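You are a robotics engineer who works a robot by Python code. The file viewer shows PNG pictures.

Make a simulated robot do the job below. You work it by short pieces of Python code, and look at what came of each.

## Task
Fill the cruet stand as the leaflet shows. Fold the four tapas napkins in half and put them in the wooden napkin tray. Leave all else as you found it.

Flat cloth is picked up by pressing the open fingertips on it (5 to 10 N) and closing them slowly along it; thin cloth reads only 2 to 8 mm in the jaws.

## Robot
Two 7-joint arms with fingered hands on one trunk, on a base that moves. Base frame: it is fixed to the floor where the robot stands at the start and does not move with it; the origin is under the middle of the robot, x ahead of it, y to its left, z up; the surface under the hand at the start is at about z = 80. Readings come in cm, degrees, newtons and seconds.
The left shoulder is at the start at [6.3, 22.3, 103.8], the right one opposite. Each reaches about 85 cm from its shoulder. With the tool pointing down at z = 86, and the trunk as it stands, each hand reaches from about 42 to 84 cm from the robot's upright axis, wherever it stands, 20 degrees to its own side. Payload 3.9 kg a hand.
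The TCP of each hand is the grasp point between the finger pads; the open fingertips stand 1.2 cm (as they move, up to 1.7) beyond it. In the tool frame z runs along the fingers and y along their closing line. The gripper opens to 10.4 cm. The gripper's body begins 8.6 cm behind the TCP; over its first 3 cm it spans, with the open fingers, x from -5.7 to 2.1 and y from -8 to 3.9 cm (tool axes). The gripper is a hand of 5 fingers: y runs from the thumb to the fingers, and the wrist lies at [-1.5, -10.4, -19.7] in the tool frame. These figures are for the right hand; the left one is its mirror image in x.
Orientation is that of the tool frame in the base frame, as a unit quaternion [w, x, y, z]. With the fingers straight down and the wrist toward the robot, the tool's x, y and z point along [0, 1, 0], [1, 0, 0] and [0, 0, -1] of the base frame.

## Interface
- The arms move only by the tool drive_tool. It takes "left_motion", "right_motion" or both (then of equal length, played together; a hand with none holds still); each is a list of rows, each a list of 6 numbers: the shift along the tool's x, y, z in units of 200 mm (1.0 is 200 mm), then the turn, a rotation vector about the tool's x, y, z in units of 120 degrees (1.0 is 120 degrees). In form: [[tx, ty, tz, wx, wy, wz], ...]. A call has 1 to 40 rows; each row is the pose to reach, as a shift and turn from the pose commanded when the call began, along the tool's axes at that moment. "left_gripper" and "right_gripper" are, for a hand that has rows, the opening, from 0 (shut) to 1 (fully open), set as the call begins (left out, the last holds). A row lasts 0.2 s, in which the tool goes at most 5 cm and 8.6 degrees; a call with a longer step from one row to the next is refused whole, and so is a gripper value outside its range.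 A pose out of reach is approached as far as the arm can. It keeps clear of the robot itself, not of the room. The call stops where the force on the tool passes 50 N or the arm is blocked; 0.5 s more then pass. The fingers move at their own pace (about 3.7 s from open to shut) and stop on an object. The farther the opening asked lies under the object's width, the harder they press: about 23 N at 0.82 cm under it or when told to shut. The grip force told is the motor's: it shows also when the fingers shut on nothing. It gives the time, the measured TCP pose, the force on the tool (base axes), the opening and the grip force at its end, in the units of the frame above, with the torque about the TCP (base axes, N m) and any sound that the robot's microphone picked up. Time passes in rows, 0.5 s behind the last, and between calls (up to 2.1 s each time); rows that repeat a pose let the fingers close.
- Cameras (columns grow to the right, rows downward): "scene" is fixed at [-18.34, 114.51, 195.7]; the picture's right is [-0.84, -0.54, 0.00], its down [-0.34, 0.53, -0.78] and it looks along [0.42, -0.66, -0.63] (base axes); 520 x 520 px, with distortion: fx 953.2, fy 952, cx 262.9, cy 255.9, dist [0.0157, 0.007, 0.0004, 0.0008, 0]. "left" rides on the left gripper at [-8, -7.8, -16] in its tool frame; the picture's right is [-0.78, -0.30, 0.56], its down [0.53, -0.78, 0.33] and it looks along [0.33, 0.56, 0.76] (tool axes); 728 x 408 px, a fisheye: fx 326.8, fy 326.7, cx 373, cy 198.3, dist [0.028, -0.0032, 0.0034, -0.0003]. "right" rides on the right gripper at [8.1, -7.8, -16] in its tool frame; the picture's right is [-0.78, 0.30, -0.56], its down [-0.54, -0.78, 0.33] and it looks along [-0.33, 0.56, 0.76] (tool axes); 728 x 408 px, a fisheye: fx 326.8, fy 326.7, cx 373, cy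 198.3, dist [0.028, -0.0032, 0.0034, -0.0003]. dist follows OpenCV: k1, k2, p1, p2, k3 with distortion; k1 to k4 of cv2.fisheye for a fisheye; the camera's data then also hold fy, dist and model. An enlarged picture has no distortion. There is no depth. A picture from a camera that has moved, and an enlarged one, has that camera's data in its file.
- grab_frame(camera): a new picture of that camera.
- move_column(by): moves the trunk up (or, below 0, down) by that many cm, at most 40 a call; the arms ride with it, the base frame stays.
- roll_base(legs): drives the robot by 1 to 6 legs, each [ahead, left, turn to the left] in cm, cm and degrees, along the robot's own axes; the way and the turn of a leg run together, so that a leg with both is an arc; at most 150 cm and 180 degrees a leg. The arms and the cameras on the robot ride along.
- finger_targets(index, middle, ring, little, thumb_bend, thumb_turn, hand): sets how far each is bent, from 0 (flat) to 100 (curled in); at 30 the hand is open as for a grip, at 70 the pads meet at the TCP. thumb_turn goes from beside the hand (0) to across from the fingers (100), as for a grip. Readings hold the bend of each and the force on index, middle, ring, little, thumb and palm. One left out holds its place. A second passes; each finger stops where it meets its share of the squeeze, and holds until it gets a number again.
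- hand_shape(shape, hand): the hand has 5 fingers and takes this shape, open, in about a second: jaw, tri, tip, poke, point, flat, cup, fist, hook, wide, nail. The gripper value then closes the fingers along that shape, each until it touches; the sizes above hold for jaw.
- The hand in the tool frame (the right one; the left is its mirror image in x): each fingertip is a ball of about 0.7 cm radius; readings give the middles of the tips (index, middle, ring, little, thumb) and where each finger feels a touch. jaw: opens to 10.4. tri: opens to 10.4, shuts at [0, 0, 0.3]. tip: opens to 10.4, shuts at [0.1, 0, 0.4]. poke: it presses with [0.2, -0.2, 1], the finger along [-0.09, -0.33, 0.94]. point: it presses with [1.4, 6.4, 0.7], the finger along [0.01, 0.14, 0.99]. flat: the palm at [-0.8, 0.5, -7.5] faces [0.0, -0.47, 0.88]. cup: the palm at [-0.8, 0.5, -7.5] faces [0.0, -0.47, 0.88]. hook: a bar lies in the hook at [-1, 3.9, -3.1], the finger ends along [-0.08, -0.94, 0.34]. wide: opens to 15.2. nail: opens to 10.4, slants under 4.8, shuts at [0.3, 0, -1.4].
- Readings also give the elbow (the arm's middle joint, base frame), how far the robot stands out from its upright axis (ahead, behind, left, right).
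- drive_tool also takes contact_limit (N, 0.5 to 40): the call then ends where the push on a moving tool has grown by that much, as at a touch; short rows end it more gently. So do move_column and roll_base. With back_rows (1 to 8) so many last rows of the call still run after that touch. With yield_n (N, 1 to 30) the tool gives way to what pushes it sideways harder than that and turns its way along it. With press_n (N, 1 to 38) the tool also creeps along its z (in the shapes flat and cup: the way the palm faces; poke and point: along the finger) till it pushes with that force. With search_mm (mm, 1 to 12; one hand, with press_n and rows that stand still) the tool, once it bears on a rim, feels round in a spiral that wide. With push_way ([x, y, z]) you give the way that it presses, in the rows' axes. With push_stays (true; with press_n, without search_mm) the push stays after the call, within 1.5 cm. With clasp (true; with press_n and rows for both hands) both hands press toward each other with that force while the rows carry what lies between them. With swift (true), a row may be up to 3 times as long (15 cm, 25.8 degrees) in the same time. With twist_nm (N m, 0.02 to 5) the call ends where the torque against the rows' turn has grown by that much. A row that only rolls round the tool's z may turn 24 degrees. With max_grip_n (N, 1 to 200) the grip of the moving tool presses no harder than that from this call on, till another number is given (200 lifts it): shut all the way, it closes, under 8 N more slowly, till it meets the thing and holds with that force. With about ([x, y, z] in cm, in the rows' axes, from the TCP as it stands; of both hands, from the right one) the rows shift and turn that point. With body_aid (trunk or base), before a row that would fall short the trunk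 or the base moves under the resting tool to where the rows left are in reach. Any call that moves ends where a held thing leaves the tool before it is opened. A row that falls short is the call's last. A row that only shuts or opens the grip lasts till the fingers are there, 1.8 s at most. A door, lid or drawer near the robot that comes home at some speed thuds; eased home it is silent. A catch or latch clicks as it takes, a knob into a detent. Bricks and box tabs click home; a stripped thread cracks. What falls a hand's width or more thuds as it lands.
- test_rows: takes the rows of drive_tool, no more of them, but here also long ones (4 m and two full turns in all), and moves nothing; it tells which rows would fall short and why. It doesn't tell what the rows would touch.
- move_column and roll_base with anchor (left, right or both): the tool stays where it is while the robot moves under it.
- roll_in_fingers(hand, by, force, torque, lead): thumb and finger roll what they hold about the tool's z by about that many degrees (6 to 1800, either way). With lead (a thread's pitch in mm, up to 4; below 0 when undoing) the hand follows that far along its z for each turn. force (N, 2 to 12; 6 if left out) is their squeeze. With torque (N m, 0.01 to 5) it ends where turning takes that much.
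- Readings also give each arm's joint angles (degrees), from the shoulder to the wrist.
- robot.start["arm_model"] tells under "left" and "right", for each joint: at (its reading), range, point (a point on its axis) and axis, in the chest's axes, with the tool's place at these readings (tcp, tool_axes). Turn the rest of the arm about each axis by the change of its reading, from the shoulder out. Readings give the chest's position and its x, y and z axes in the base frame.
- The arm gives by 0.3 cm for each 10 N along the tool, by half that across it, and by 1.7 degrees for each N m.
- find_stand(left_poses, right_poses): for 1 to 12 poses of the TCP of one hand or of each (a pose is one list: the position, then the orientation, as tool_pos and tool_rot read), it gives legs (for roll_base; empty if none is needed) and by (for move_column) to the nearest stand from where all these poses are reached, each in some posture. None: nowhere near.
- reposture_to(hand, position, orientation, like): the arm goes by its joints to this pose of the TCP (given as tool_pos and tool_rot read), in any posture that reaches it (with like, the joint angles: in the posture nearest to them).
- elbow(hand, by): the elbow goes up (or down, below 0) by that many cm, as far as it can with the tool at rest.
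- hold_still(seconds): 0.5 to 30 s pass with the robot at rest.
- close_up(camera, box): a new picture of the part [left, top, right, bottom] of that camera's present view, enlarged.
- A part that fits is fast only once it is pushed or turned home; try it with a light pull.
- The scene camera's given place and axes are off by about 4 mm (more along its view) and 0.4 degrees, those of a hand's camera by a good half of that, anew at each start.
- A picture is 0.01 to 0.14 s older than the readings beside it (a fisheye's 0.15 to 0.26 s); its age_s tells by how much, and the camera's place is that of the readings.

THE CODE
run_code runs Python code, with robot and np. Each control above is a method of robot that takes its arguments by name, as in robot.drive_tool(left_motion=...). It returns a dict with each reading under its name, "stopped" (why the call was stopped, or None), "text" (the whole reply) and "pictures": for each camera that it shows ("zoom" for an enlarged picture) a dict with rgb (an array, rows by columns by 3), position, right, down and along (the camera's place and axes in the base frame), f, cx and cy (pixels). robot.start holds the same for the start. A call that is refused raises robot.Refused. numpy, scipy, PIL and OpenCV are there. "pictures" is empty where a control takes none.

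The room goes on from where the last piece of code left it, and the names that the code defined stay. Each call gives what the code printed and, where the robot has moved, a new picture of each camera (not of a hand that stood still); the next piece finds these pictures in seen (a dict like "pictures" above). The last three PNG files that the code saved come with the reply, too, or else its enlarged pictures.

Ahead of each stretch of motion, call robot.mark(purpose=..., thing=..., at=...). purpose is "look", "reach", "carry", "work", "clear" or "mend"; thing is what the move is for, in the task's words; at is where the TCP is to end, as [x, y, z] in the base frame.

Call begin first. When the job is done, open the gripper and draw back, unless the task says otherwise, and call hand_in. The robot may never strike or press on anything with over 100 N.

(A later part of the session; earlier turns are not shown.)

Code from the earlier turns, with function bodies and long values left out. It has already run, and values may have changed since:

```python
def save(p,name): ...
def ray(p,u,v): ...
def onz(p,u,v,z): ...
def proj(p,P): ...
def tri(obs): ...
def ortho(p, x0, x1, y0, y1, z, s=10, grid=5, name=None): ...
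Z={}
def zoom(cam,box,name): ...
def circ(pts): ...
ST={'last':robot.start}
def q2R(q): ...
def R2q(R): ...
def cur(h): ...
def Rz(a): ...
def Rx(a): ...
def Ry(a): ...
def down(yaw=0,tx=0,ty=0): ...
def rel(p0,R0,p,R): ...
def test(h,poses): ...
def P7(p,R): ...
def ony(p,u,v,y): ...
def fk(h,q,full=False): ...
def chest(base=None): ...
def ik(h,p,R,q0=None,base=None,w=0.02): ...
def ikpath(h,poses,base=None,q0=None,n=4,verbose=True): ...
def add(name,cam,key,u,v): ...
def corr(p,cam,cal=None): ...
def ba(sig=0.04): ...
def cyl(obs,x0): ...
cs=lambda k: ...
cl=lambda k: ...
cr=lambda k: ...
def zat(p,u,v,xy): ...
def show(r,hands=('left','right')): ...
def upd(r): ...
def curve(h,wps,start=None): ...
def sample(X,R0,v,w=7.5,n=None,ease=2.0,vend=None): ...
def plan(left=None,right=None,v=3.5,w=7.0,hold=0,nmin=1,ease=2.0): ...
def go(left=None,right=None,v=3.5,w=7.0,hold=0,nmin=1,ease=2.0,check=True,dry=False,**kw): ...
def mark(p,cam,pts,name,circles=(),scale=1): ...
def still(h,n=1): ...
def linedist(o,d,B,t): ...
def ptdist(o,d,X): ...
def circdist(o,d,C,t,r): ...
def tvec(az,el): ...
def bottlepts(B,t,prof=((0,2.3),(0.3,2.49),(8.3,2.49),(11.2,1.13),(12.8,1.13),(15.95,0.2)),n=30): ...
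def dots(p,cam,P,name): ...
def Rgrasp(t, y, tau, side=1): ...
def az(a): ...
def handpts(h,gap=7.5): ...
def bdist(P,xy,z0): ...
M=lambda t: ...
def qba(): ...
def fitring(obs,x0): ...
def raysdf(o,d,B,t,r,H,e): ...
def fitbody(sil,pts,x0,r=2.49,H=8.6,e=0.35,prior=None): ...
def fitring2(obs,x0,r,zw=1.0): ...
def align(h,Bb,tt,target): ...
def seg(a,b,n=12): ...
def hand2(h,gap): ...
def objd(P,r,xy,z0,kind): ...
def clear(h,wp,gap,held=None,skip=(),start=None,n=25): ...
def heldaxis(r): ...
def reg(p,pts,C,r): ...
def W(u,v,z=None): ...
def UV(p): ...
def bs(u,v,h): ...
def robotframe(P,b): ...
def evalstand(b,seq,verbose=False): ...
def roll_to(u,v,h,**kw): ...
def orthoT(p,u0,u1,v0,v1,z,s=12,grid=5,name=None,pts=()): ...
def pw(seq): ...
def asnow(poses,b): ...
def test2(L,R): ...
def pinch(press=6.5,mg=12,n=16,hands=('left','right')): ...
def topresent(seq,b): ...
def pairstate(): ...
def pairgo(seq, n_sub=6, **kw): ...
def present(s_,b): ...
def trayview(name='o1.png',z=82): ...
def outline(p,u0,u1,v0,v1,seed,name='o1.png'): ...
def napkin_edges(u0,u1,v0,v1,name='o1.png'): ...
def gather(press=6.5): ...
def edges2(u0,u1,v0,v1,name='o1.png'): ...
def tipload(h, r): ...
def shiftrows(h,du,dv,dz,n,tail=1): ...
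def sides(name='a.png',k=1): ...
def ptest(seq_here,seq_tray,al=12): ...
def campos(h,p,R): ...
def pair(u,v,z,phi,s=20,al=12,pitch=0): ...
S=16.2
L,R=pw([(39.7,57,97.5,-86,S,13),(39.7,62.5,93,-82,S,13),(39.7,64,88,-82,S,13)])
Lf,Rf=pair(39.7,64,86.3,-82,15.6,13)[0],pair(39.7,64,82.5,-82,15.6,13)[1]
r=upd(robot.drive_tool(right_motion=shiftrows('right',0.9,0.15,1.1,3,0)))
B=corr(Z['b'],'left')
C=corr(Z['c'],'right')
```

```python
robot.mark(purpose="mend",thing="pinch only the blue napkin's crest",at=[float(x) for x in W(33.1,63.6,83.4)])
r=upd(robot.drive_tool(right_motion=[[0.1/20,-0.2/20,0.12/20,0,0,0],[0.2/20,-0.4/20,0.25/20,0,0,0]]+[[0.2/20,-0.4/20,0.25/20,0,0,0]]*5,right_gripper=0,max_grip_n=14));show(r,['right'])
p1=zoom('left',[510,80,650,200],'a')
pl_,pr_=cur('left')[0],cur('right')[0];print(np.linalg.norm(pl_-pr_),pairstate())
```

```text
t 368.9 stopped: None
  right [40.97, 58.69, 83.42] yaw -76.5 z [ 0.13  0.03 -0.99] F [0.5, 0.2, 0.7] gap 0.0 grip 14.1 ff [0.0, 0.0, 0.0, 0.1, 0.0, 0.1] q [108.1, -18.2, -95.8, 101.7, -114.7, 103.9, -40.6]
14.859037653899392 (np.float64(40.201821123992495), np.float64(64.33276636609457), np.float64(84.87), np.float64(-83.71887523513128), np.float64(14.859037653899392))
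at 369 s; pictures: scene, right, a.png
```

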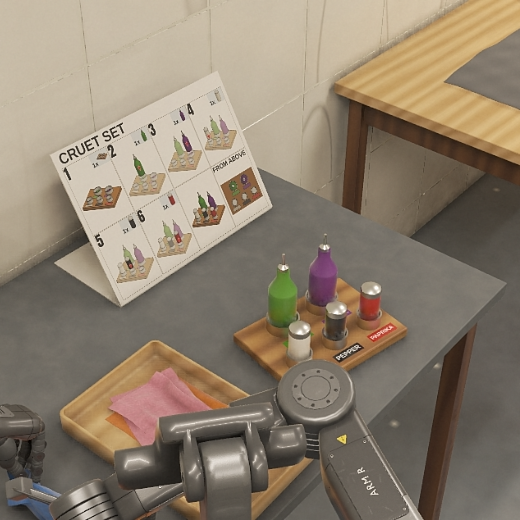

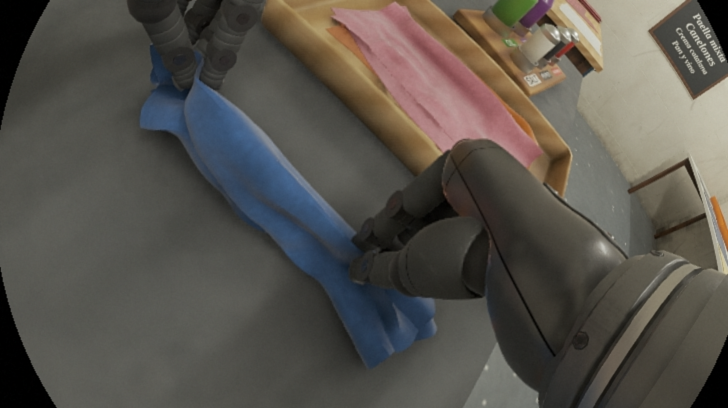

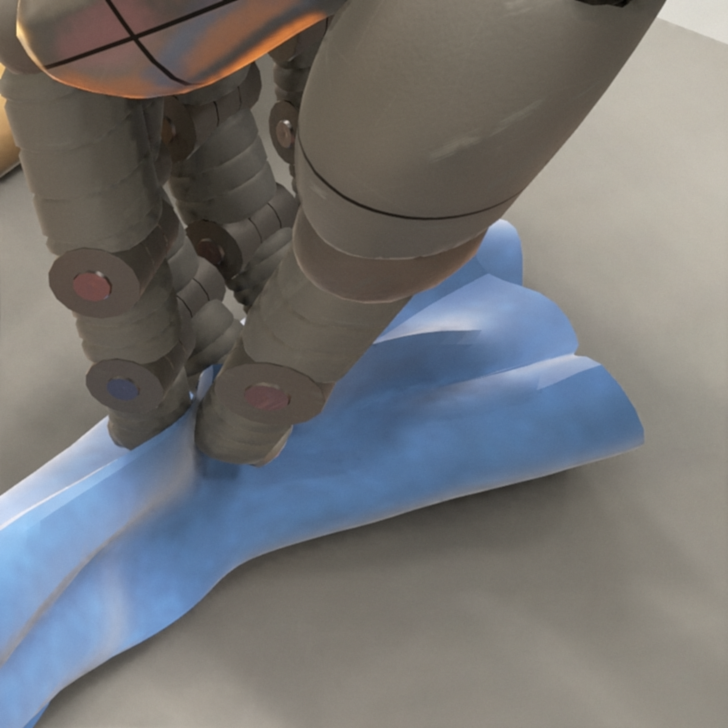

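```python
robot.mark(purpose="work",thing="lift the blue napkin by its fold",at=[float(x) for x in W(40.2,64,95)])
S=15.1
L,R=pw([(40.2,64.2,88.5,-83,S,13),(40.2,64,95,-83,S,13)])
r=go(left=L,right=R,v=1.3,ease=2)
p1=zoom('left',[380,20,700,340],'a');p2=zoom('right',[100,20,460,380],'b');p=zoom('scene',[0,380,140,520],'c')
```

```text
t 371.6 stopped: None
  left [55.7, 58.1, 94.98] yaw -103.6 z [-0.13  0.03 -0.99] F [-0.5, 0.4, 0.5] gap 0.0 grip 14.3 ff [0.0, 0.0, 0.0, 0.0, 0.0, 0.0] q [63.9, 69.1, -23.8, 111.3, 102.0, -88.0, -5.0]
  right [40.63, 58.28, 95.02] yaw -77.4 z [ 0.14  0.03 -0.99] F [0.7, 0.2, 0.5] gap 0.0 grip 13.7 ff [0.0, 0.0, 0.0, 0.1, 0.1, 0.0] q [130.6, -14.8, -89.3, 99.3, -94.4, 98.6, -45.0]
at 372 s; pictures: scene, right, left, a.png, b.png, c.png
```

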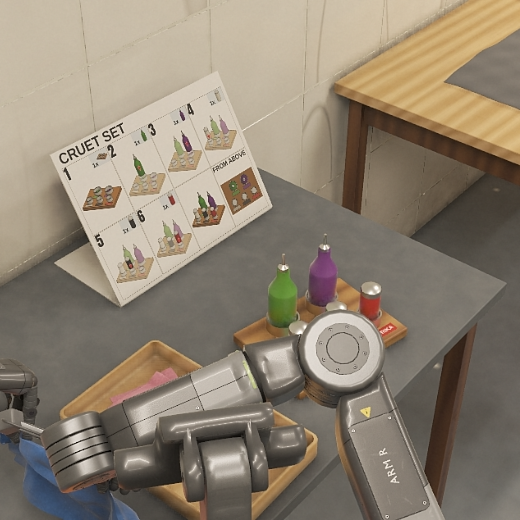

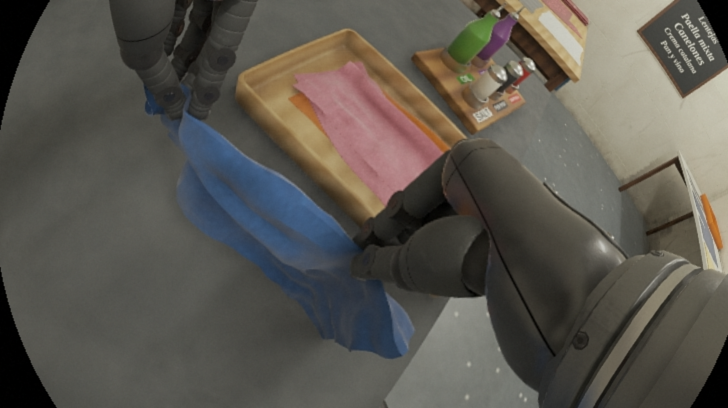

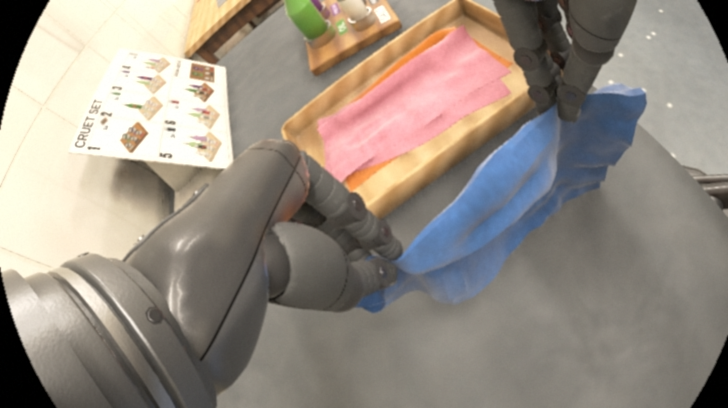

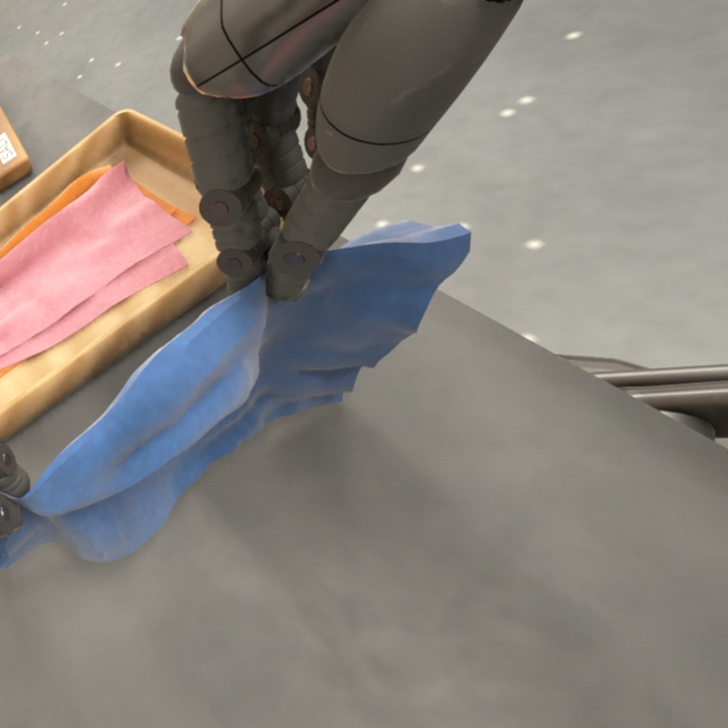

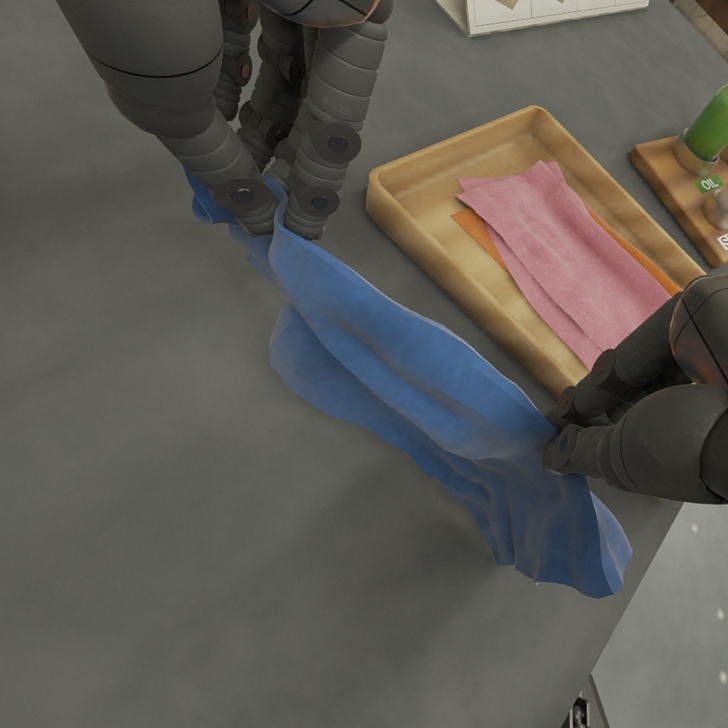

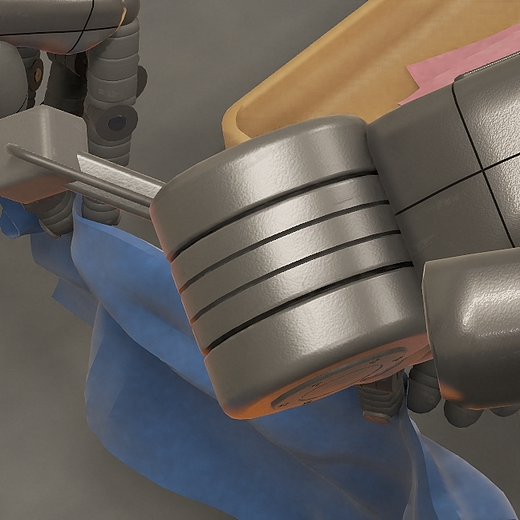

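```python
robot.mark(purpose="carry",thing="blue napkin to the napkin tray",at=[float(x) for x in W(40.2,57,101)])
r=pairgo([(40.2,62.5,99.5,-85,S,13),(40.2,57,101.5,-88,S,13)],v=1.6,ease=2)
p1=zoom('left',[380,20,700,340],'a');p2=zoom('right',[100,20,460,380],'b');p=zoom('scene',[20,340,200,520],'c')
```

```text
t 375.0 stopped: None
  left [54.85, 50.55, 101.48] yaw -108.1 z [-0.13  0.04 -0.99] F [-0.2, 0.7, 0.0] gap 0.0 grip 13.7 ff [0.1, 0.0, 0.0, 0.0, 0.1, 0.0] q [84.6, 50.1, -32.1, 96.0, 96.0, -100.3, -3.8]
  right [39.79, 51.99, 101.49] yaw -82.4 z [ 0.13  0.01 -0.99] F [1.0, 0.5, 0.4] gap 0.0 grip 13.9 ff [0.1, 0.1, 0.0, 0.1, 0.0, 0.0] q [139.5, -6.8, -91.6, 94.8, -86.5, 96.8, -54.1]
at 376 s; pictures: scene, right, left, a.png, b.png, c.png
```

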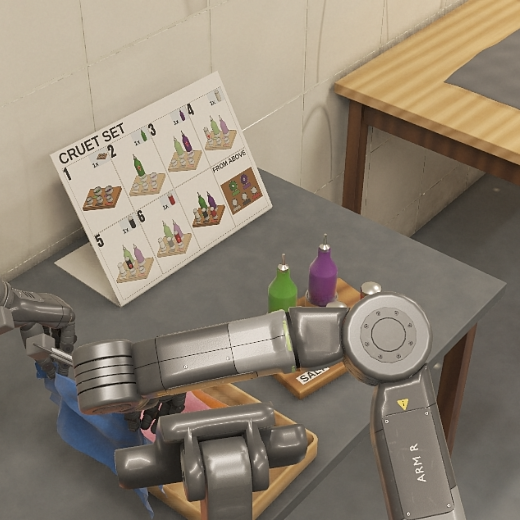

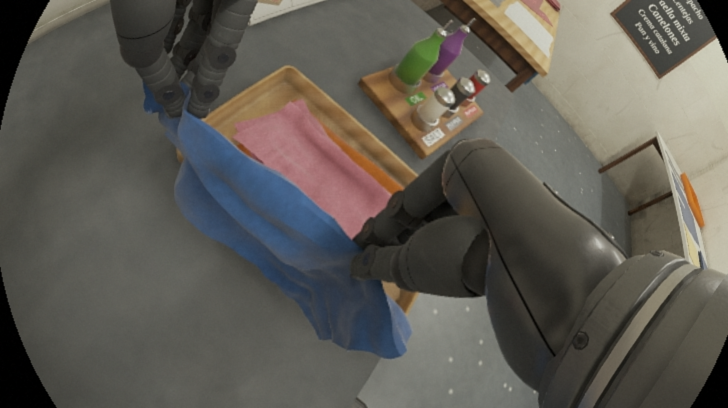

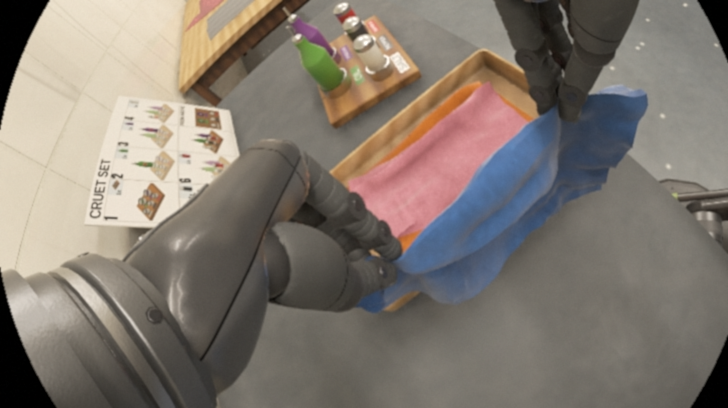

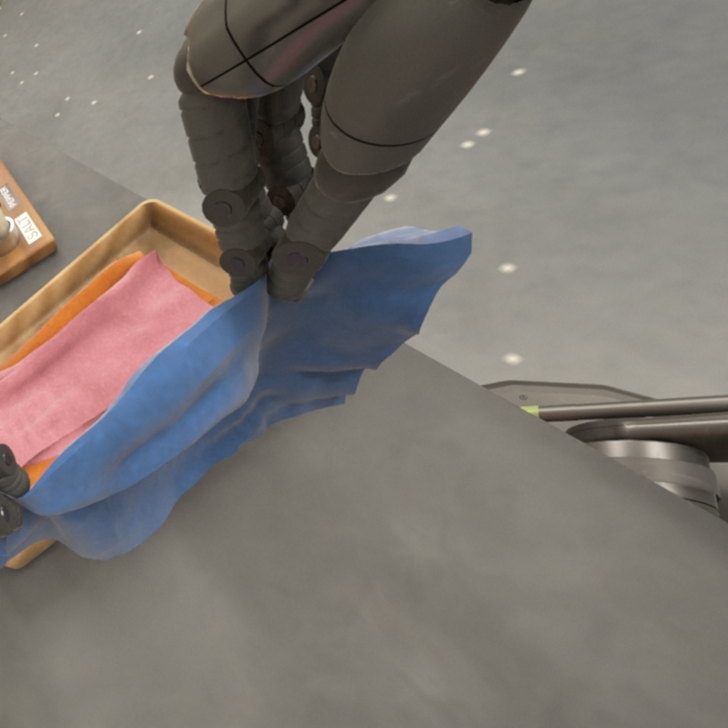

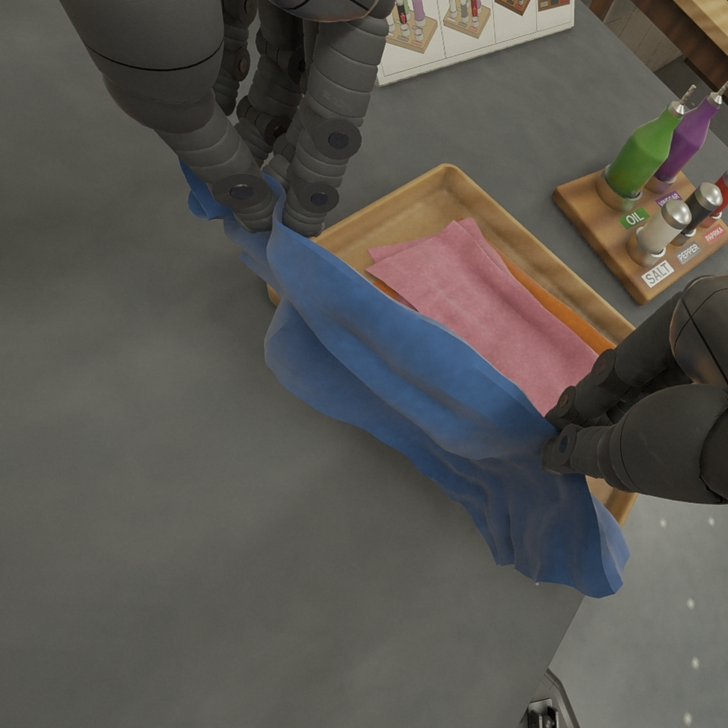

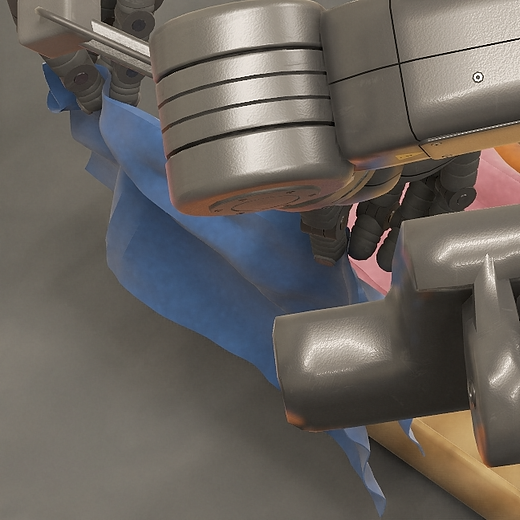

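```python
A=corr(Z['a'],'left');B=corr(Z['b'],'right');C=corr(Z['c'],'scene')
def T(n,obs):
    X,e=tri(obs);print(n,UV(X),round(X[2],1),np.round(e,2));return X
T('near-right',[(A,343,405),(B,500,564),(C,382,516)])
T('near-right2',[(A,343,405),(B,500,564)])
T('edge1',[(A,378,368),(B,538,582)]);T('edge2',[(A,418,335),(B,600,597)]);T('top end',[(A,470,233),(B,628,560)])
T('curl',[(A,103,558),(B,268,365),(C,108,265)])
T('poke',[(B,243,262),(C,85,167)]);T('poke2',[(B,225,228),(C,73,138)]);T('flap',[(B,192,200),(C,48,105)])
print(UV(cur('left')[0]),UV(cur('right')[0]))
p=zoom('scene',[35,365,95,425],'d');p=zoom('right',[130,70,230,200],'e');p=zoom('left',[350,250,500,330],'f')
```

```text
near-right [28.63 59.28] 86.7 [0.33 0.39 0.06]
near-right2 [28.42 59.14] 86.1 [0.36 0.36]
edge1 [26.02 58.85] 87.7 [0.4 0.4]
edge2 [22.58 57.97] 88.2 [1.32 1.32]
top end [28.84 60.13] 102.7 [0.69 0.69]
curl [46.56 59.87] 91.6 [0.13 0.1  0.13]
poke [51.32 57.13] 93.0 [0.09 0.09]
poke2 [53.46 56.26] 92.9 [0.01 0.01]
flap [52.28 58.02] 97.5 [0.02 0.02]
[47.78 57.28] [32.66 56.74]
at 376 s; pictures: d.png, e.png, f.png
```

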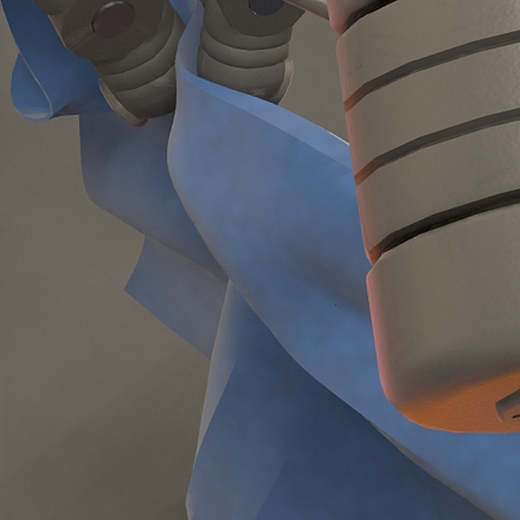

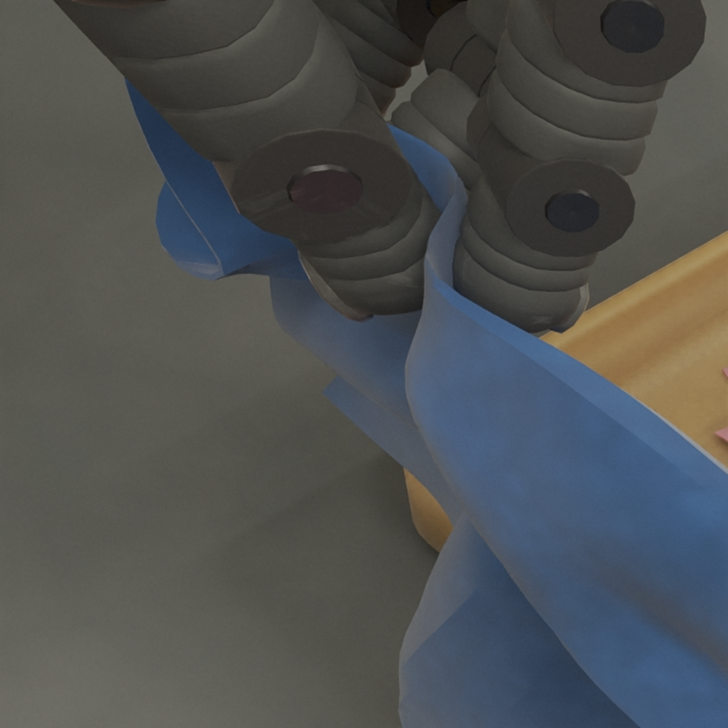

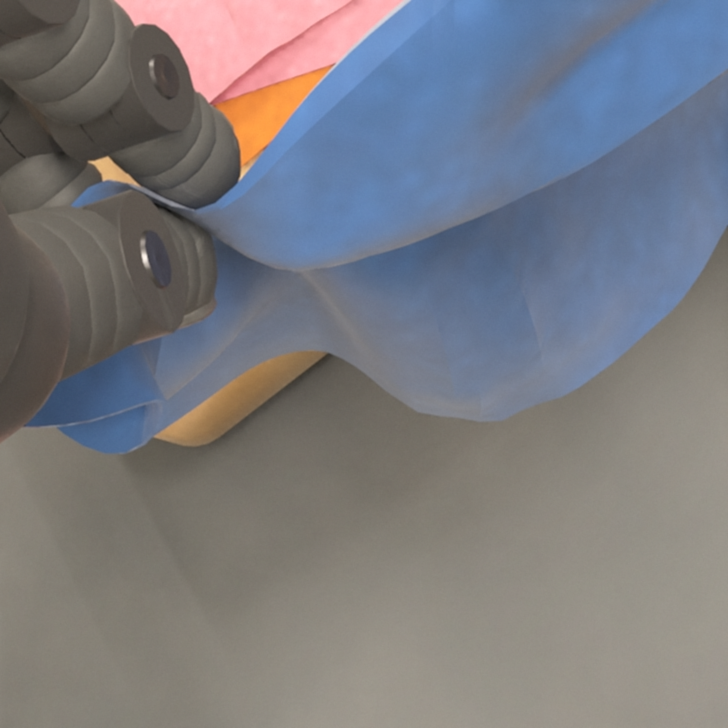

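```python
for z in (88,89,90,91,92,93,94): print(z,UV(onz(C,420,455,z)))
p=zoom('scene',[125,460,185,520],'d')
```

```text
88 [29.   56.34]
89 [28.42 56.85]
90 [27.84 57.36]
91 [27.26 57.86]
92 [26.68 58.37]
93 [26.1  58.88]
94 [25.53 59.39]
at 376 s; pictures: d.png
```

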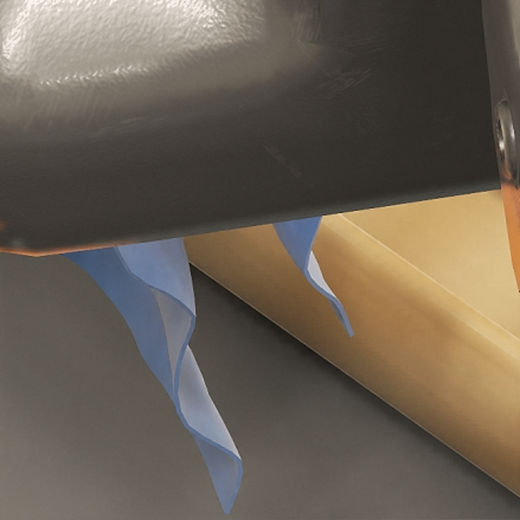

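```python
robot.mark(purpose="carry",thing="blue napkin into the napkin tray",at=[float(x) for x in W(39.8,37,84.5)])
S=15.5
r=pairgo([(39.8,52.6,99.5,-90,S,13),(39.8,52.0,96,-90,S,13),(39.8,51.8,92.3,-90,S,13),(39.8,49.5,89.8,-90,S,13),(39.8,45.5,88,-90,S,13)],v=1.5,ease=2)
p1=zoom('left',[350,20,700,370],'a');p2=zoom('right',[60,20,460,400],'b');p=zoom('scene',[40,340,220,520],'c')
```

```text
t 379.7 stopped: None
  left [53.0, 38.9, 87.98] yaw -110.7 z [-0.13  0.06 -0.99] F [-1.7, 0.7, 0.1] gap 0.0 grip 14.4 ff [0.0, 0.0, 0.0, 0.0, 0.0, 0.0] q [75.3, 36.4, -40.8, 83.9, 82.2, -85.9, -14.5]
  right [37.76, 40.99, 87.95] yaw -84.2 z [ 0.14  0.02 -0.99] F [2.0, 0.4, 0.4] gap 0.0 grip 13.8 ff [0.1, 0.0, 0.0, 0.0, 0.1, 0.0] q [120.1, 4.9, -102.8, 103.6, -108.0, 90.2, -51.7]
at 380 s; pictures: scene, right, left, a.png, b.png, c.png
```

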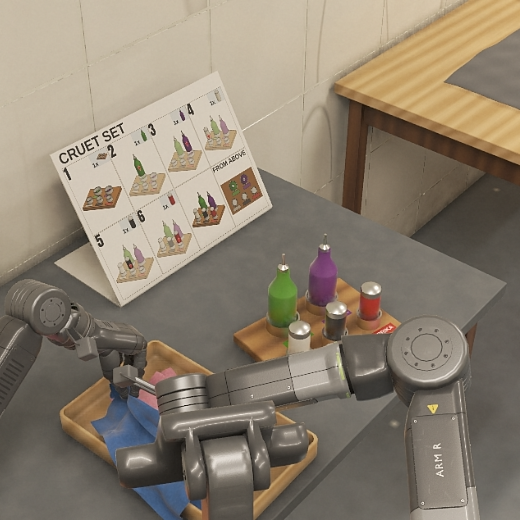

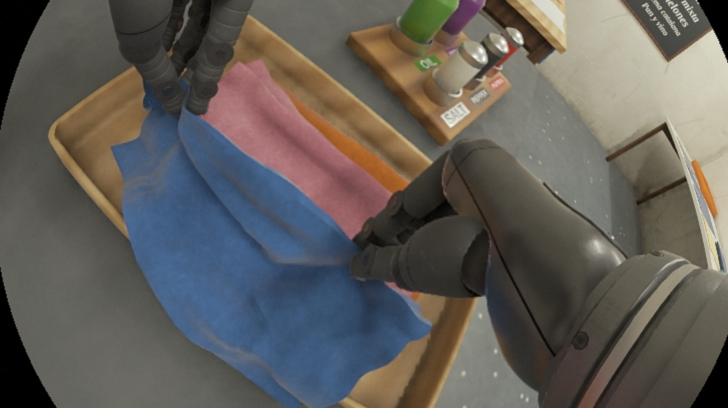

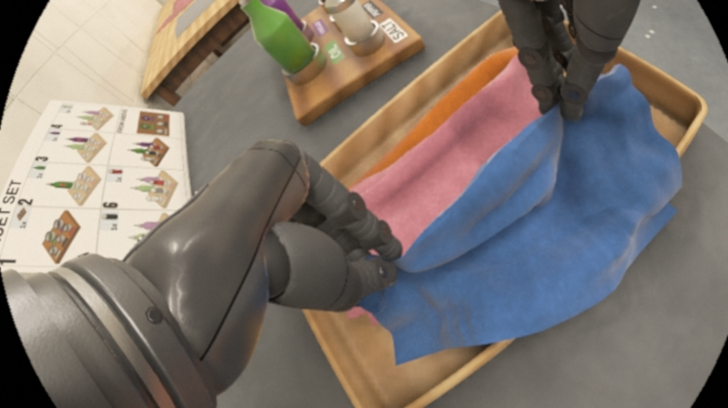

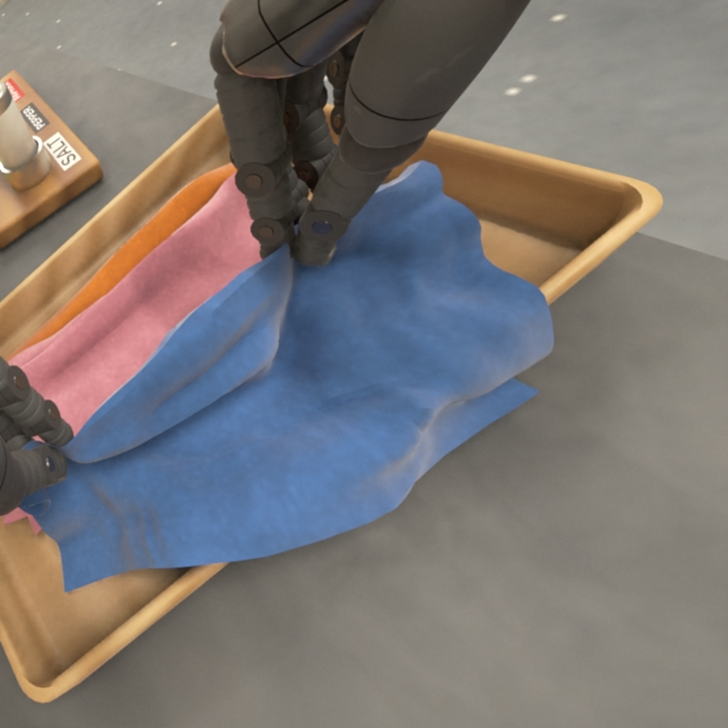

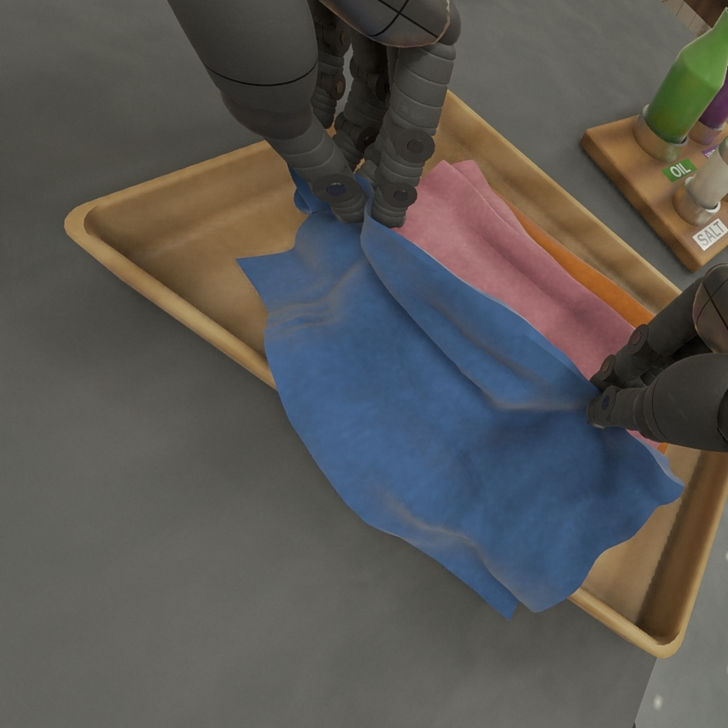

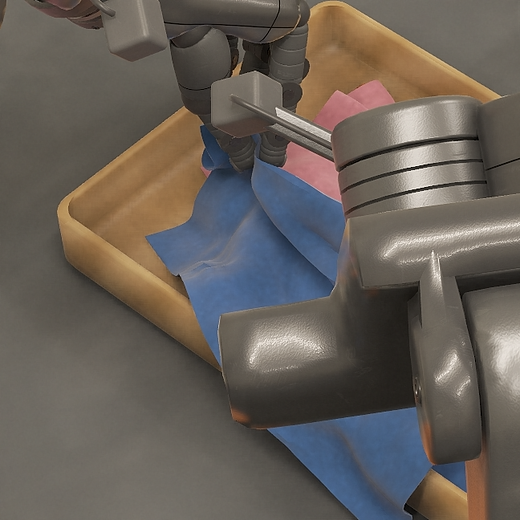

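```python
r=pairgo([(39.8,41,86.6,-90,S,13),(39.8,36.6,85.0,-90,S,13)],v=1.4,ease=2)
trayview(z=82.5)
p1=zoom('left',[350,20,700,370],'a');p2=zoom('right',[60,20,460,400],'b')
```

```text
t 382.1 stopped: None
  left [51.89, 30.1, 84.99] yaw -110.7 z [-0.13  0.05 -0.99] F [-2.7, 0.8, 0.0] gap 0.0 grip 14.0 ff [0.0, 0.0, 0.0, 0.1, 0.0, 0.0] q [80.1, 22.7, -45.0, 63.3, 76.5, -80.3, -22.0]
  right [36.51, 32.12, 84.99] yaw -84.8 z [ 0.14  0.02 -0.99] F [2.7, 0.1, 0.6] gap 0.0 grip 13.7 ff [0.1, 0.1, 0.0, 0.2, 0.0, 0.0] q [116.5, 13.2, -107.8, 98.9, -113.8, 82.2, -60.8]
at 382 s; pictures: scene, right, left, o1.png, a.png, b.png
```

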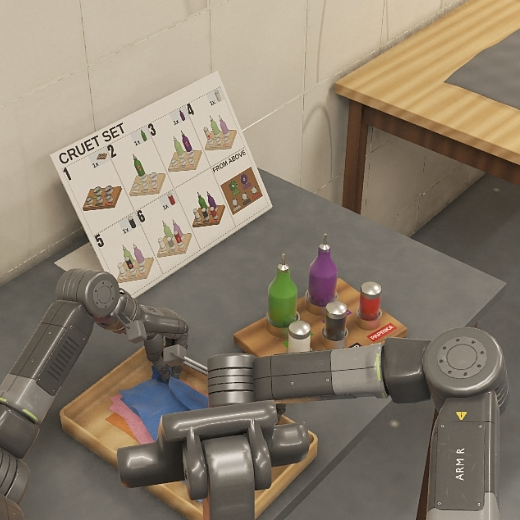

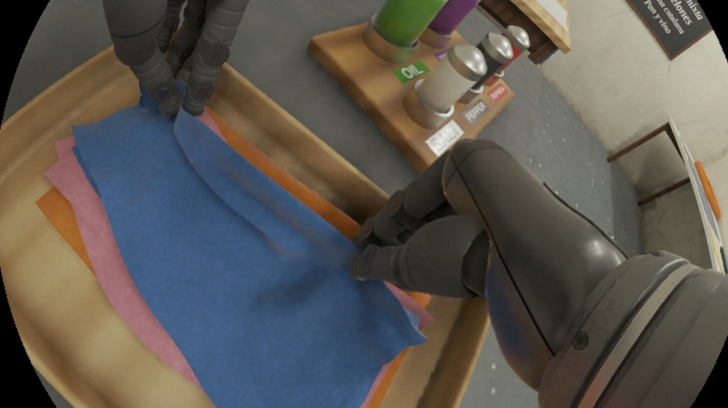

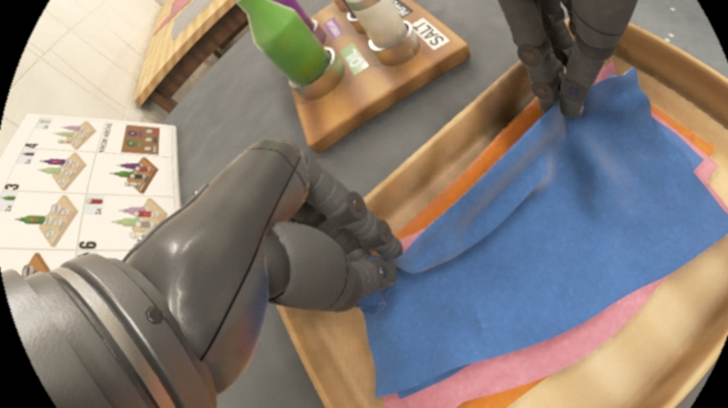

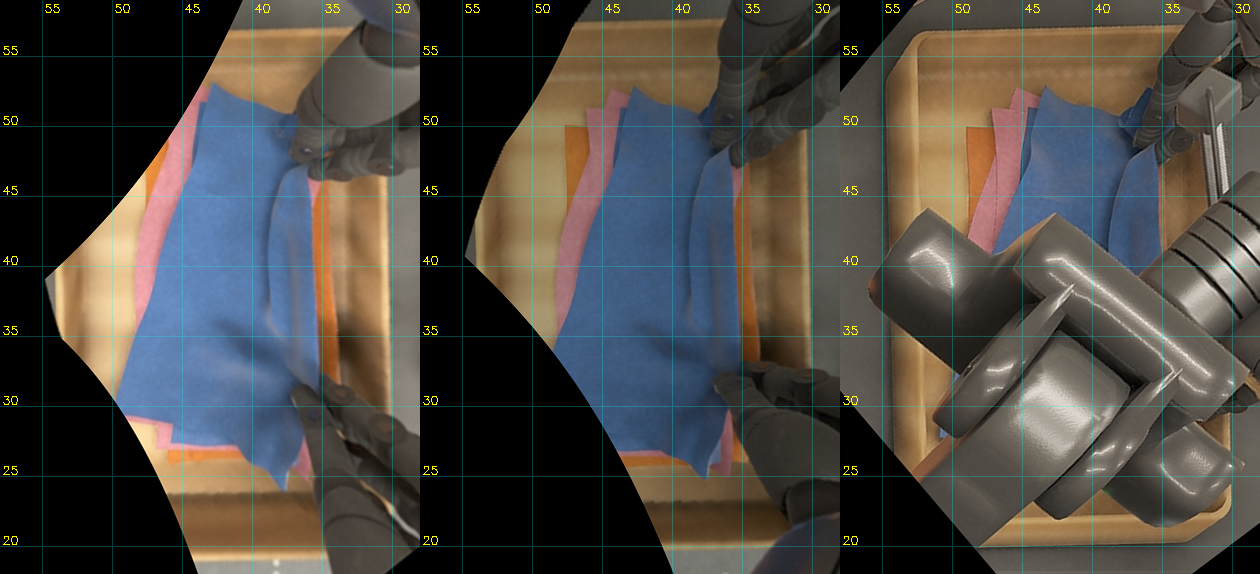

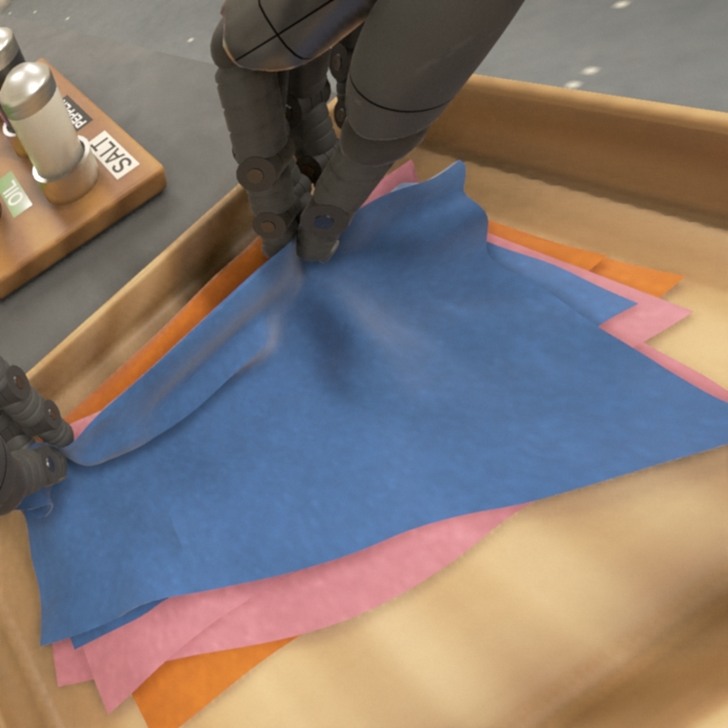

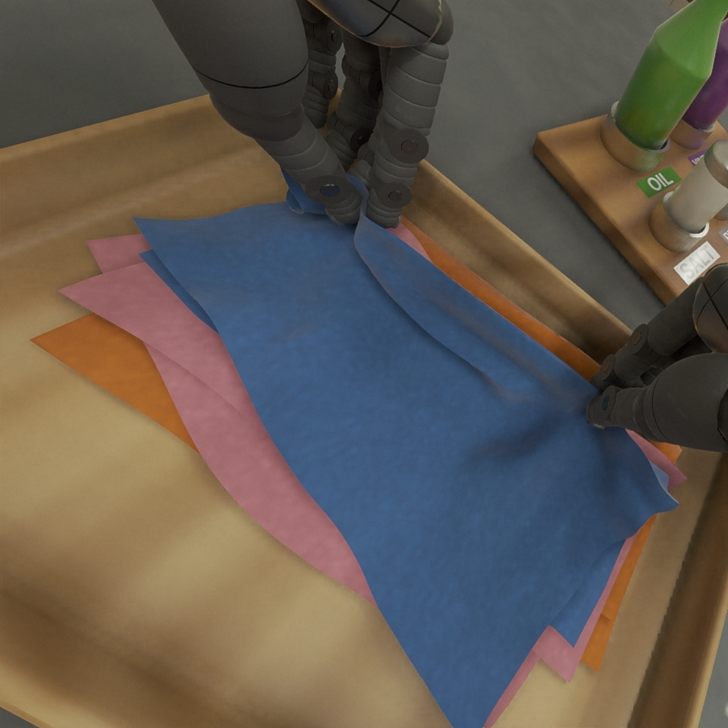

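```python
robot.mark(purpose="clear",thing="blue napkin",at=[float(x) for x in W(39.8,36.6,85)])
r=upd(robot.drive_tool(left_motion=[[0]*6],right_motion=[[0]*6],left_gripper=0.24,right_gripper=0.24));show(r)
p1=zoom('left',[480,30,720,270],'a');p2=zoom('right',[90,40,290,240],'b');p=zoom('scene',[100,340,220,460],'c')
```

```text
t 383.1 stopped: None
  left [51.97, 30.12, 84.98] yaw -110.7 z [-0.13  0.05 -0.99] F [0.2, 0.7, 0.2] gap 2.54 grip 0.2 ff [0.0, 0.1, 0.0, 0.0, 0.1, 0.0] q [80.1, 22.7, -44.9, 63.3, 76.5, -80.3, -22.1]
  right [36.45, 32.09, 84.95] yaw -84.8 z [ 0.14  0.02 -0.99] F [0.1, 0.4, 0.5] gap 2.39 grip 0.1 ff [0.1, 0.0, 0.1, 0.0, 0.0, 0.0] q [116.4, 13.3, -107.8, 99.0, -113.9, 82.2, -60.8]
at 383 s; pictures: scene, right, left, a.png, b.png, c.png
```

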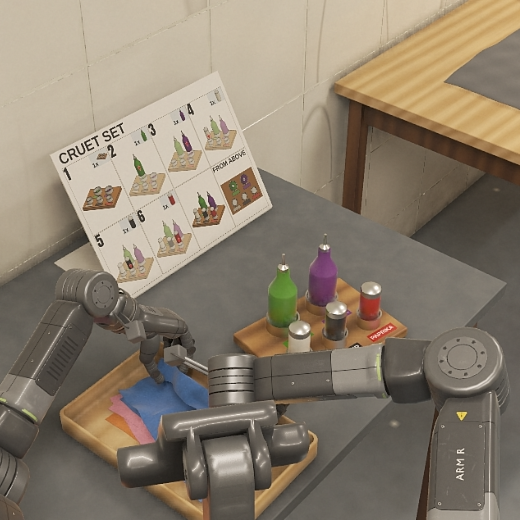

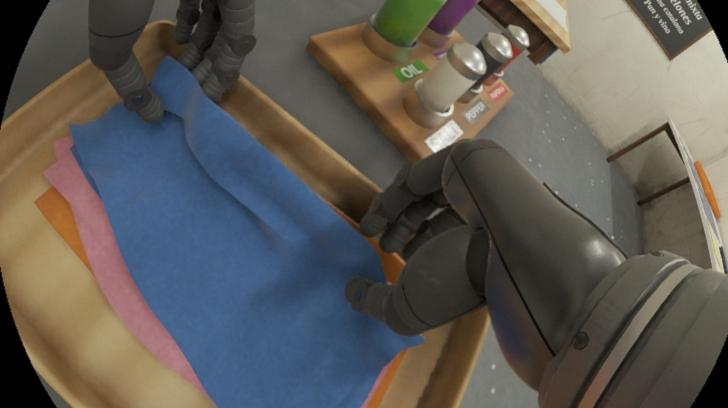

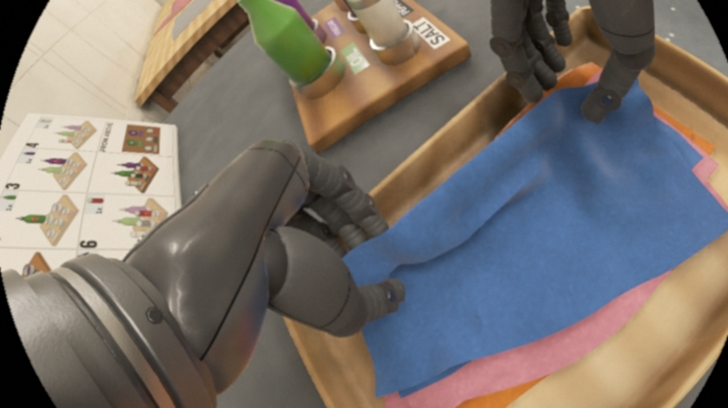

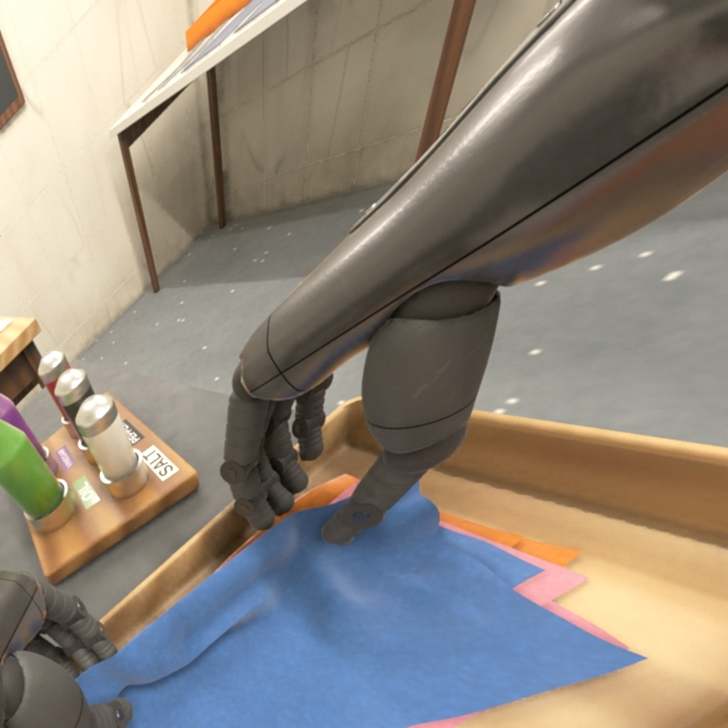

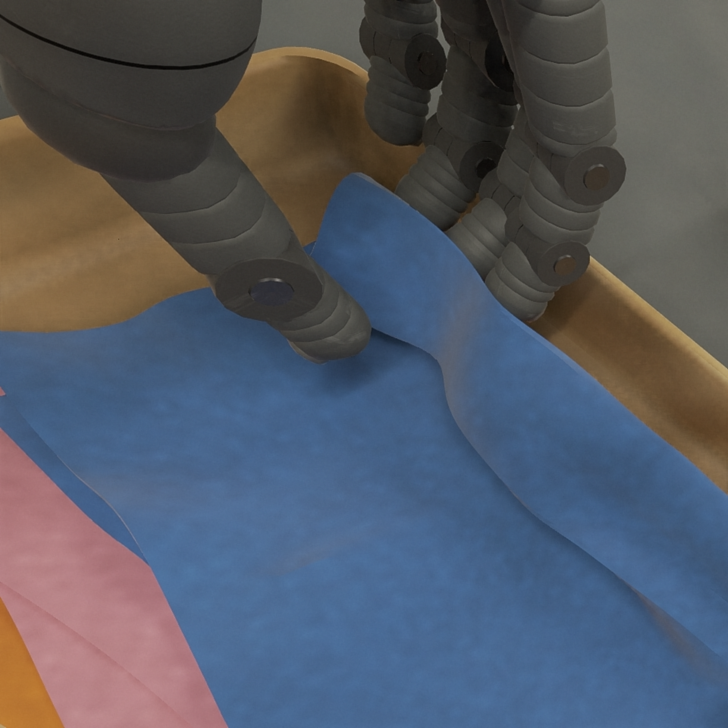

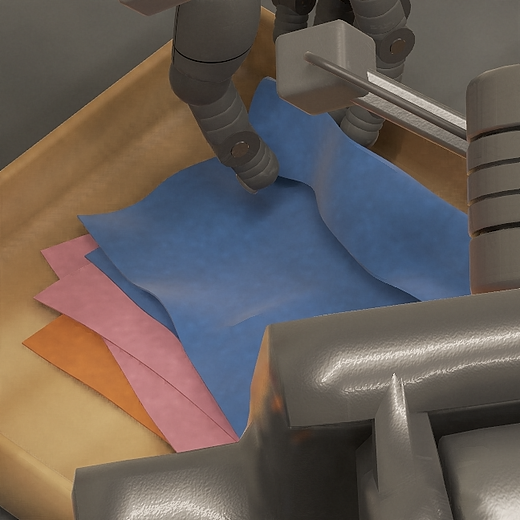

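```python
r=pairgo([(39.8,37.0,87.5,-90,S,13),(39.3,39.5,91,-90,17.5,13)],v=1.8,ease=2)
trayview(z=82.5)
p1=zoom('left',[480,40,700,260],'a');p2=zoom('right',[60,60,420,380],'b')
```

```text
t 385.0 stopped: None
  left [52.76, 32.86, 91.0] yaw -110.2 z [-0.13  0.05 -0.99] F [0.1, 0.5, 0.1] gap 2.6 grip 0.1 ff [0.0, 0.1, 0.0, 0.0, 0.0, 0.0] q [84.6, 27.1, -44.1, 69.0, 80.1, -86.0, -17.2]
  right [35.47, 35.18, 90.98] yaw -84.3 z [ 0.14  0.01 -0.99] F [0.4, 0.2, 0.5] gap 2.42 grip 0.0 ff [0.0, 0.0, 0.0, 0.0, 0.0, 0.0] q [122.9, 13.8, -102.6, 103.7, -107.4, 88.0, -60.5]
at 385 s; pictures: scene, right, left, o1.png, a.png, b.png
```

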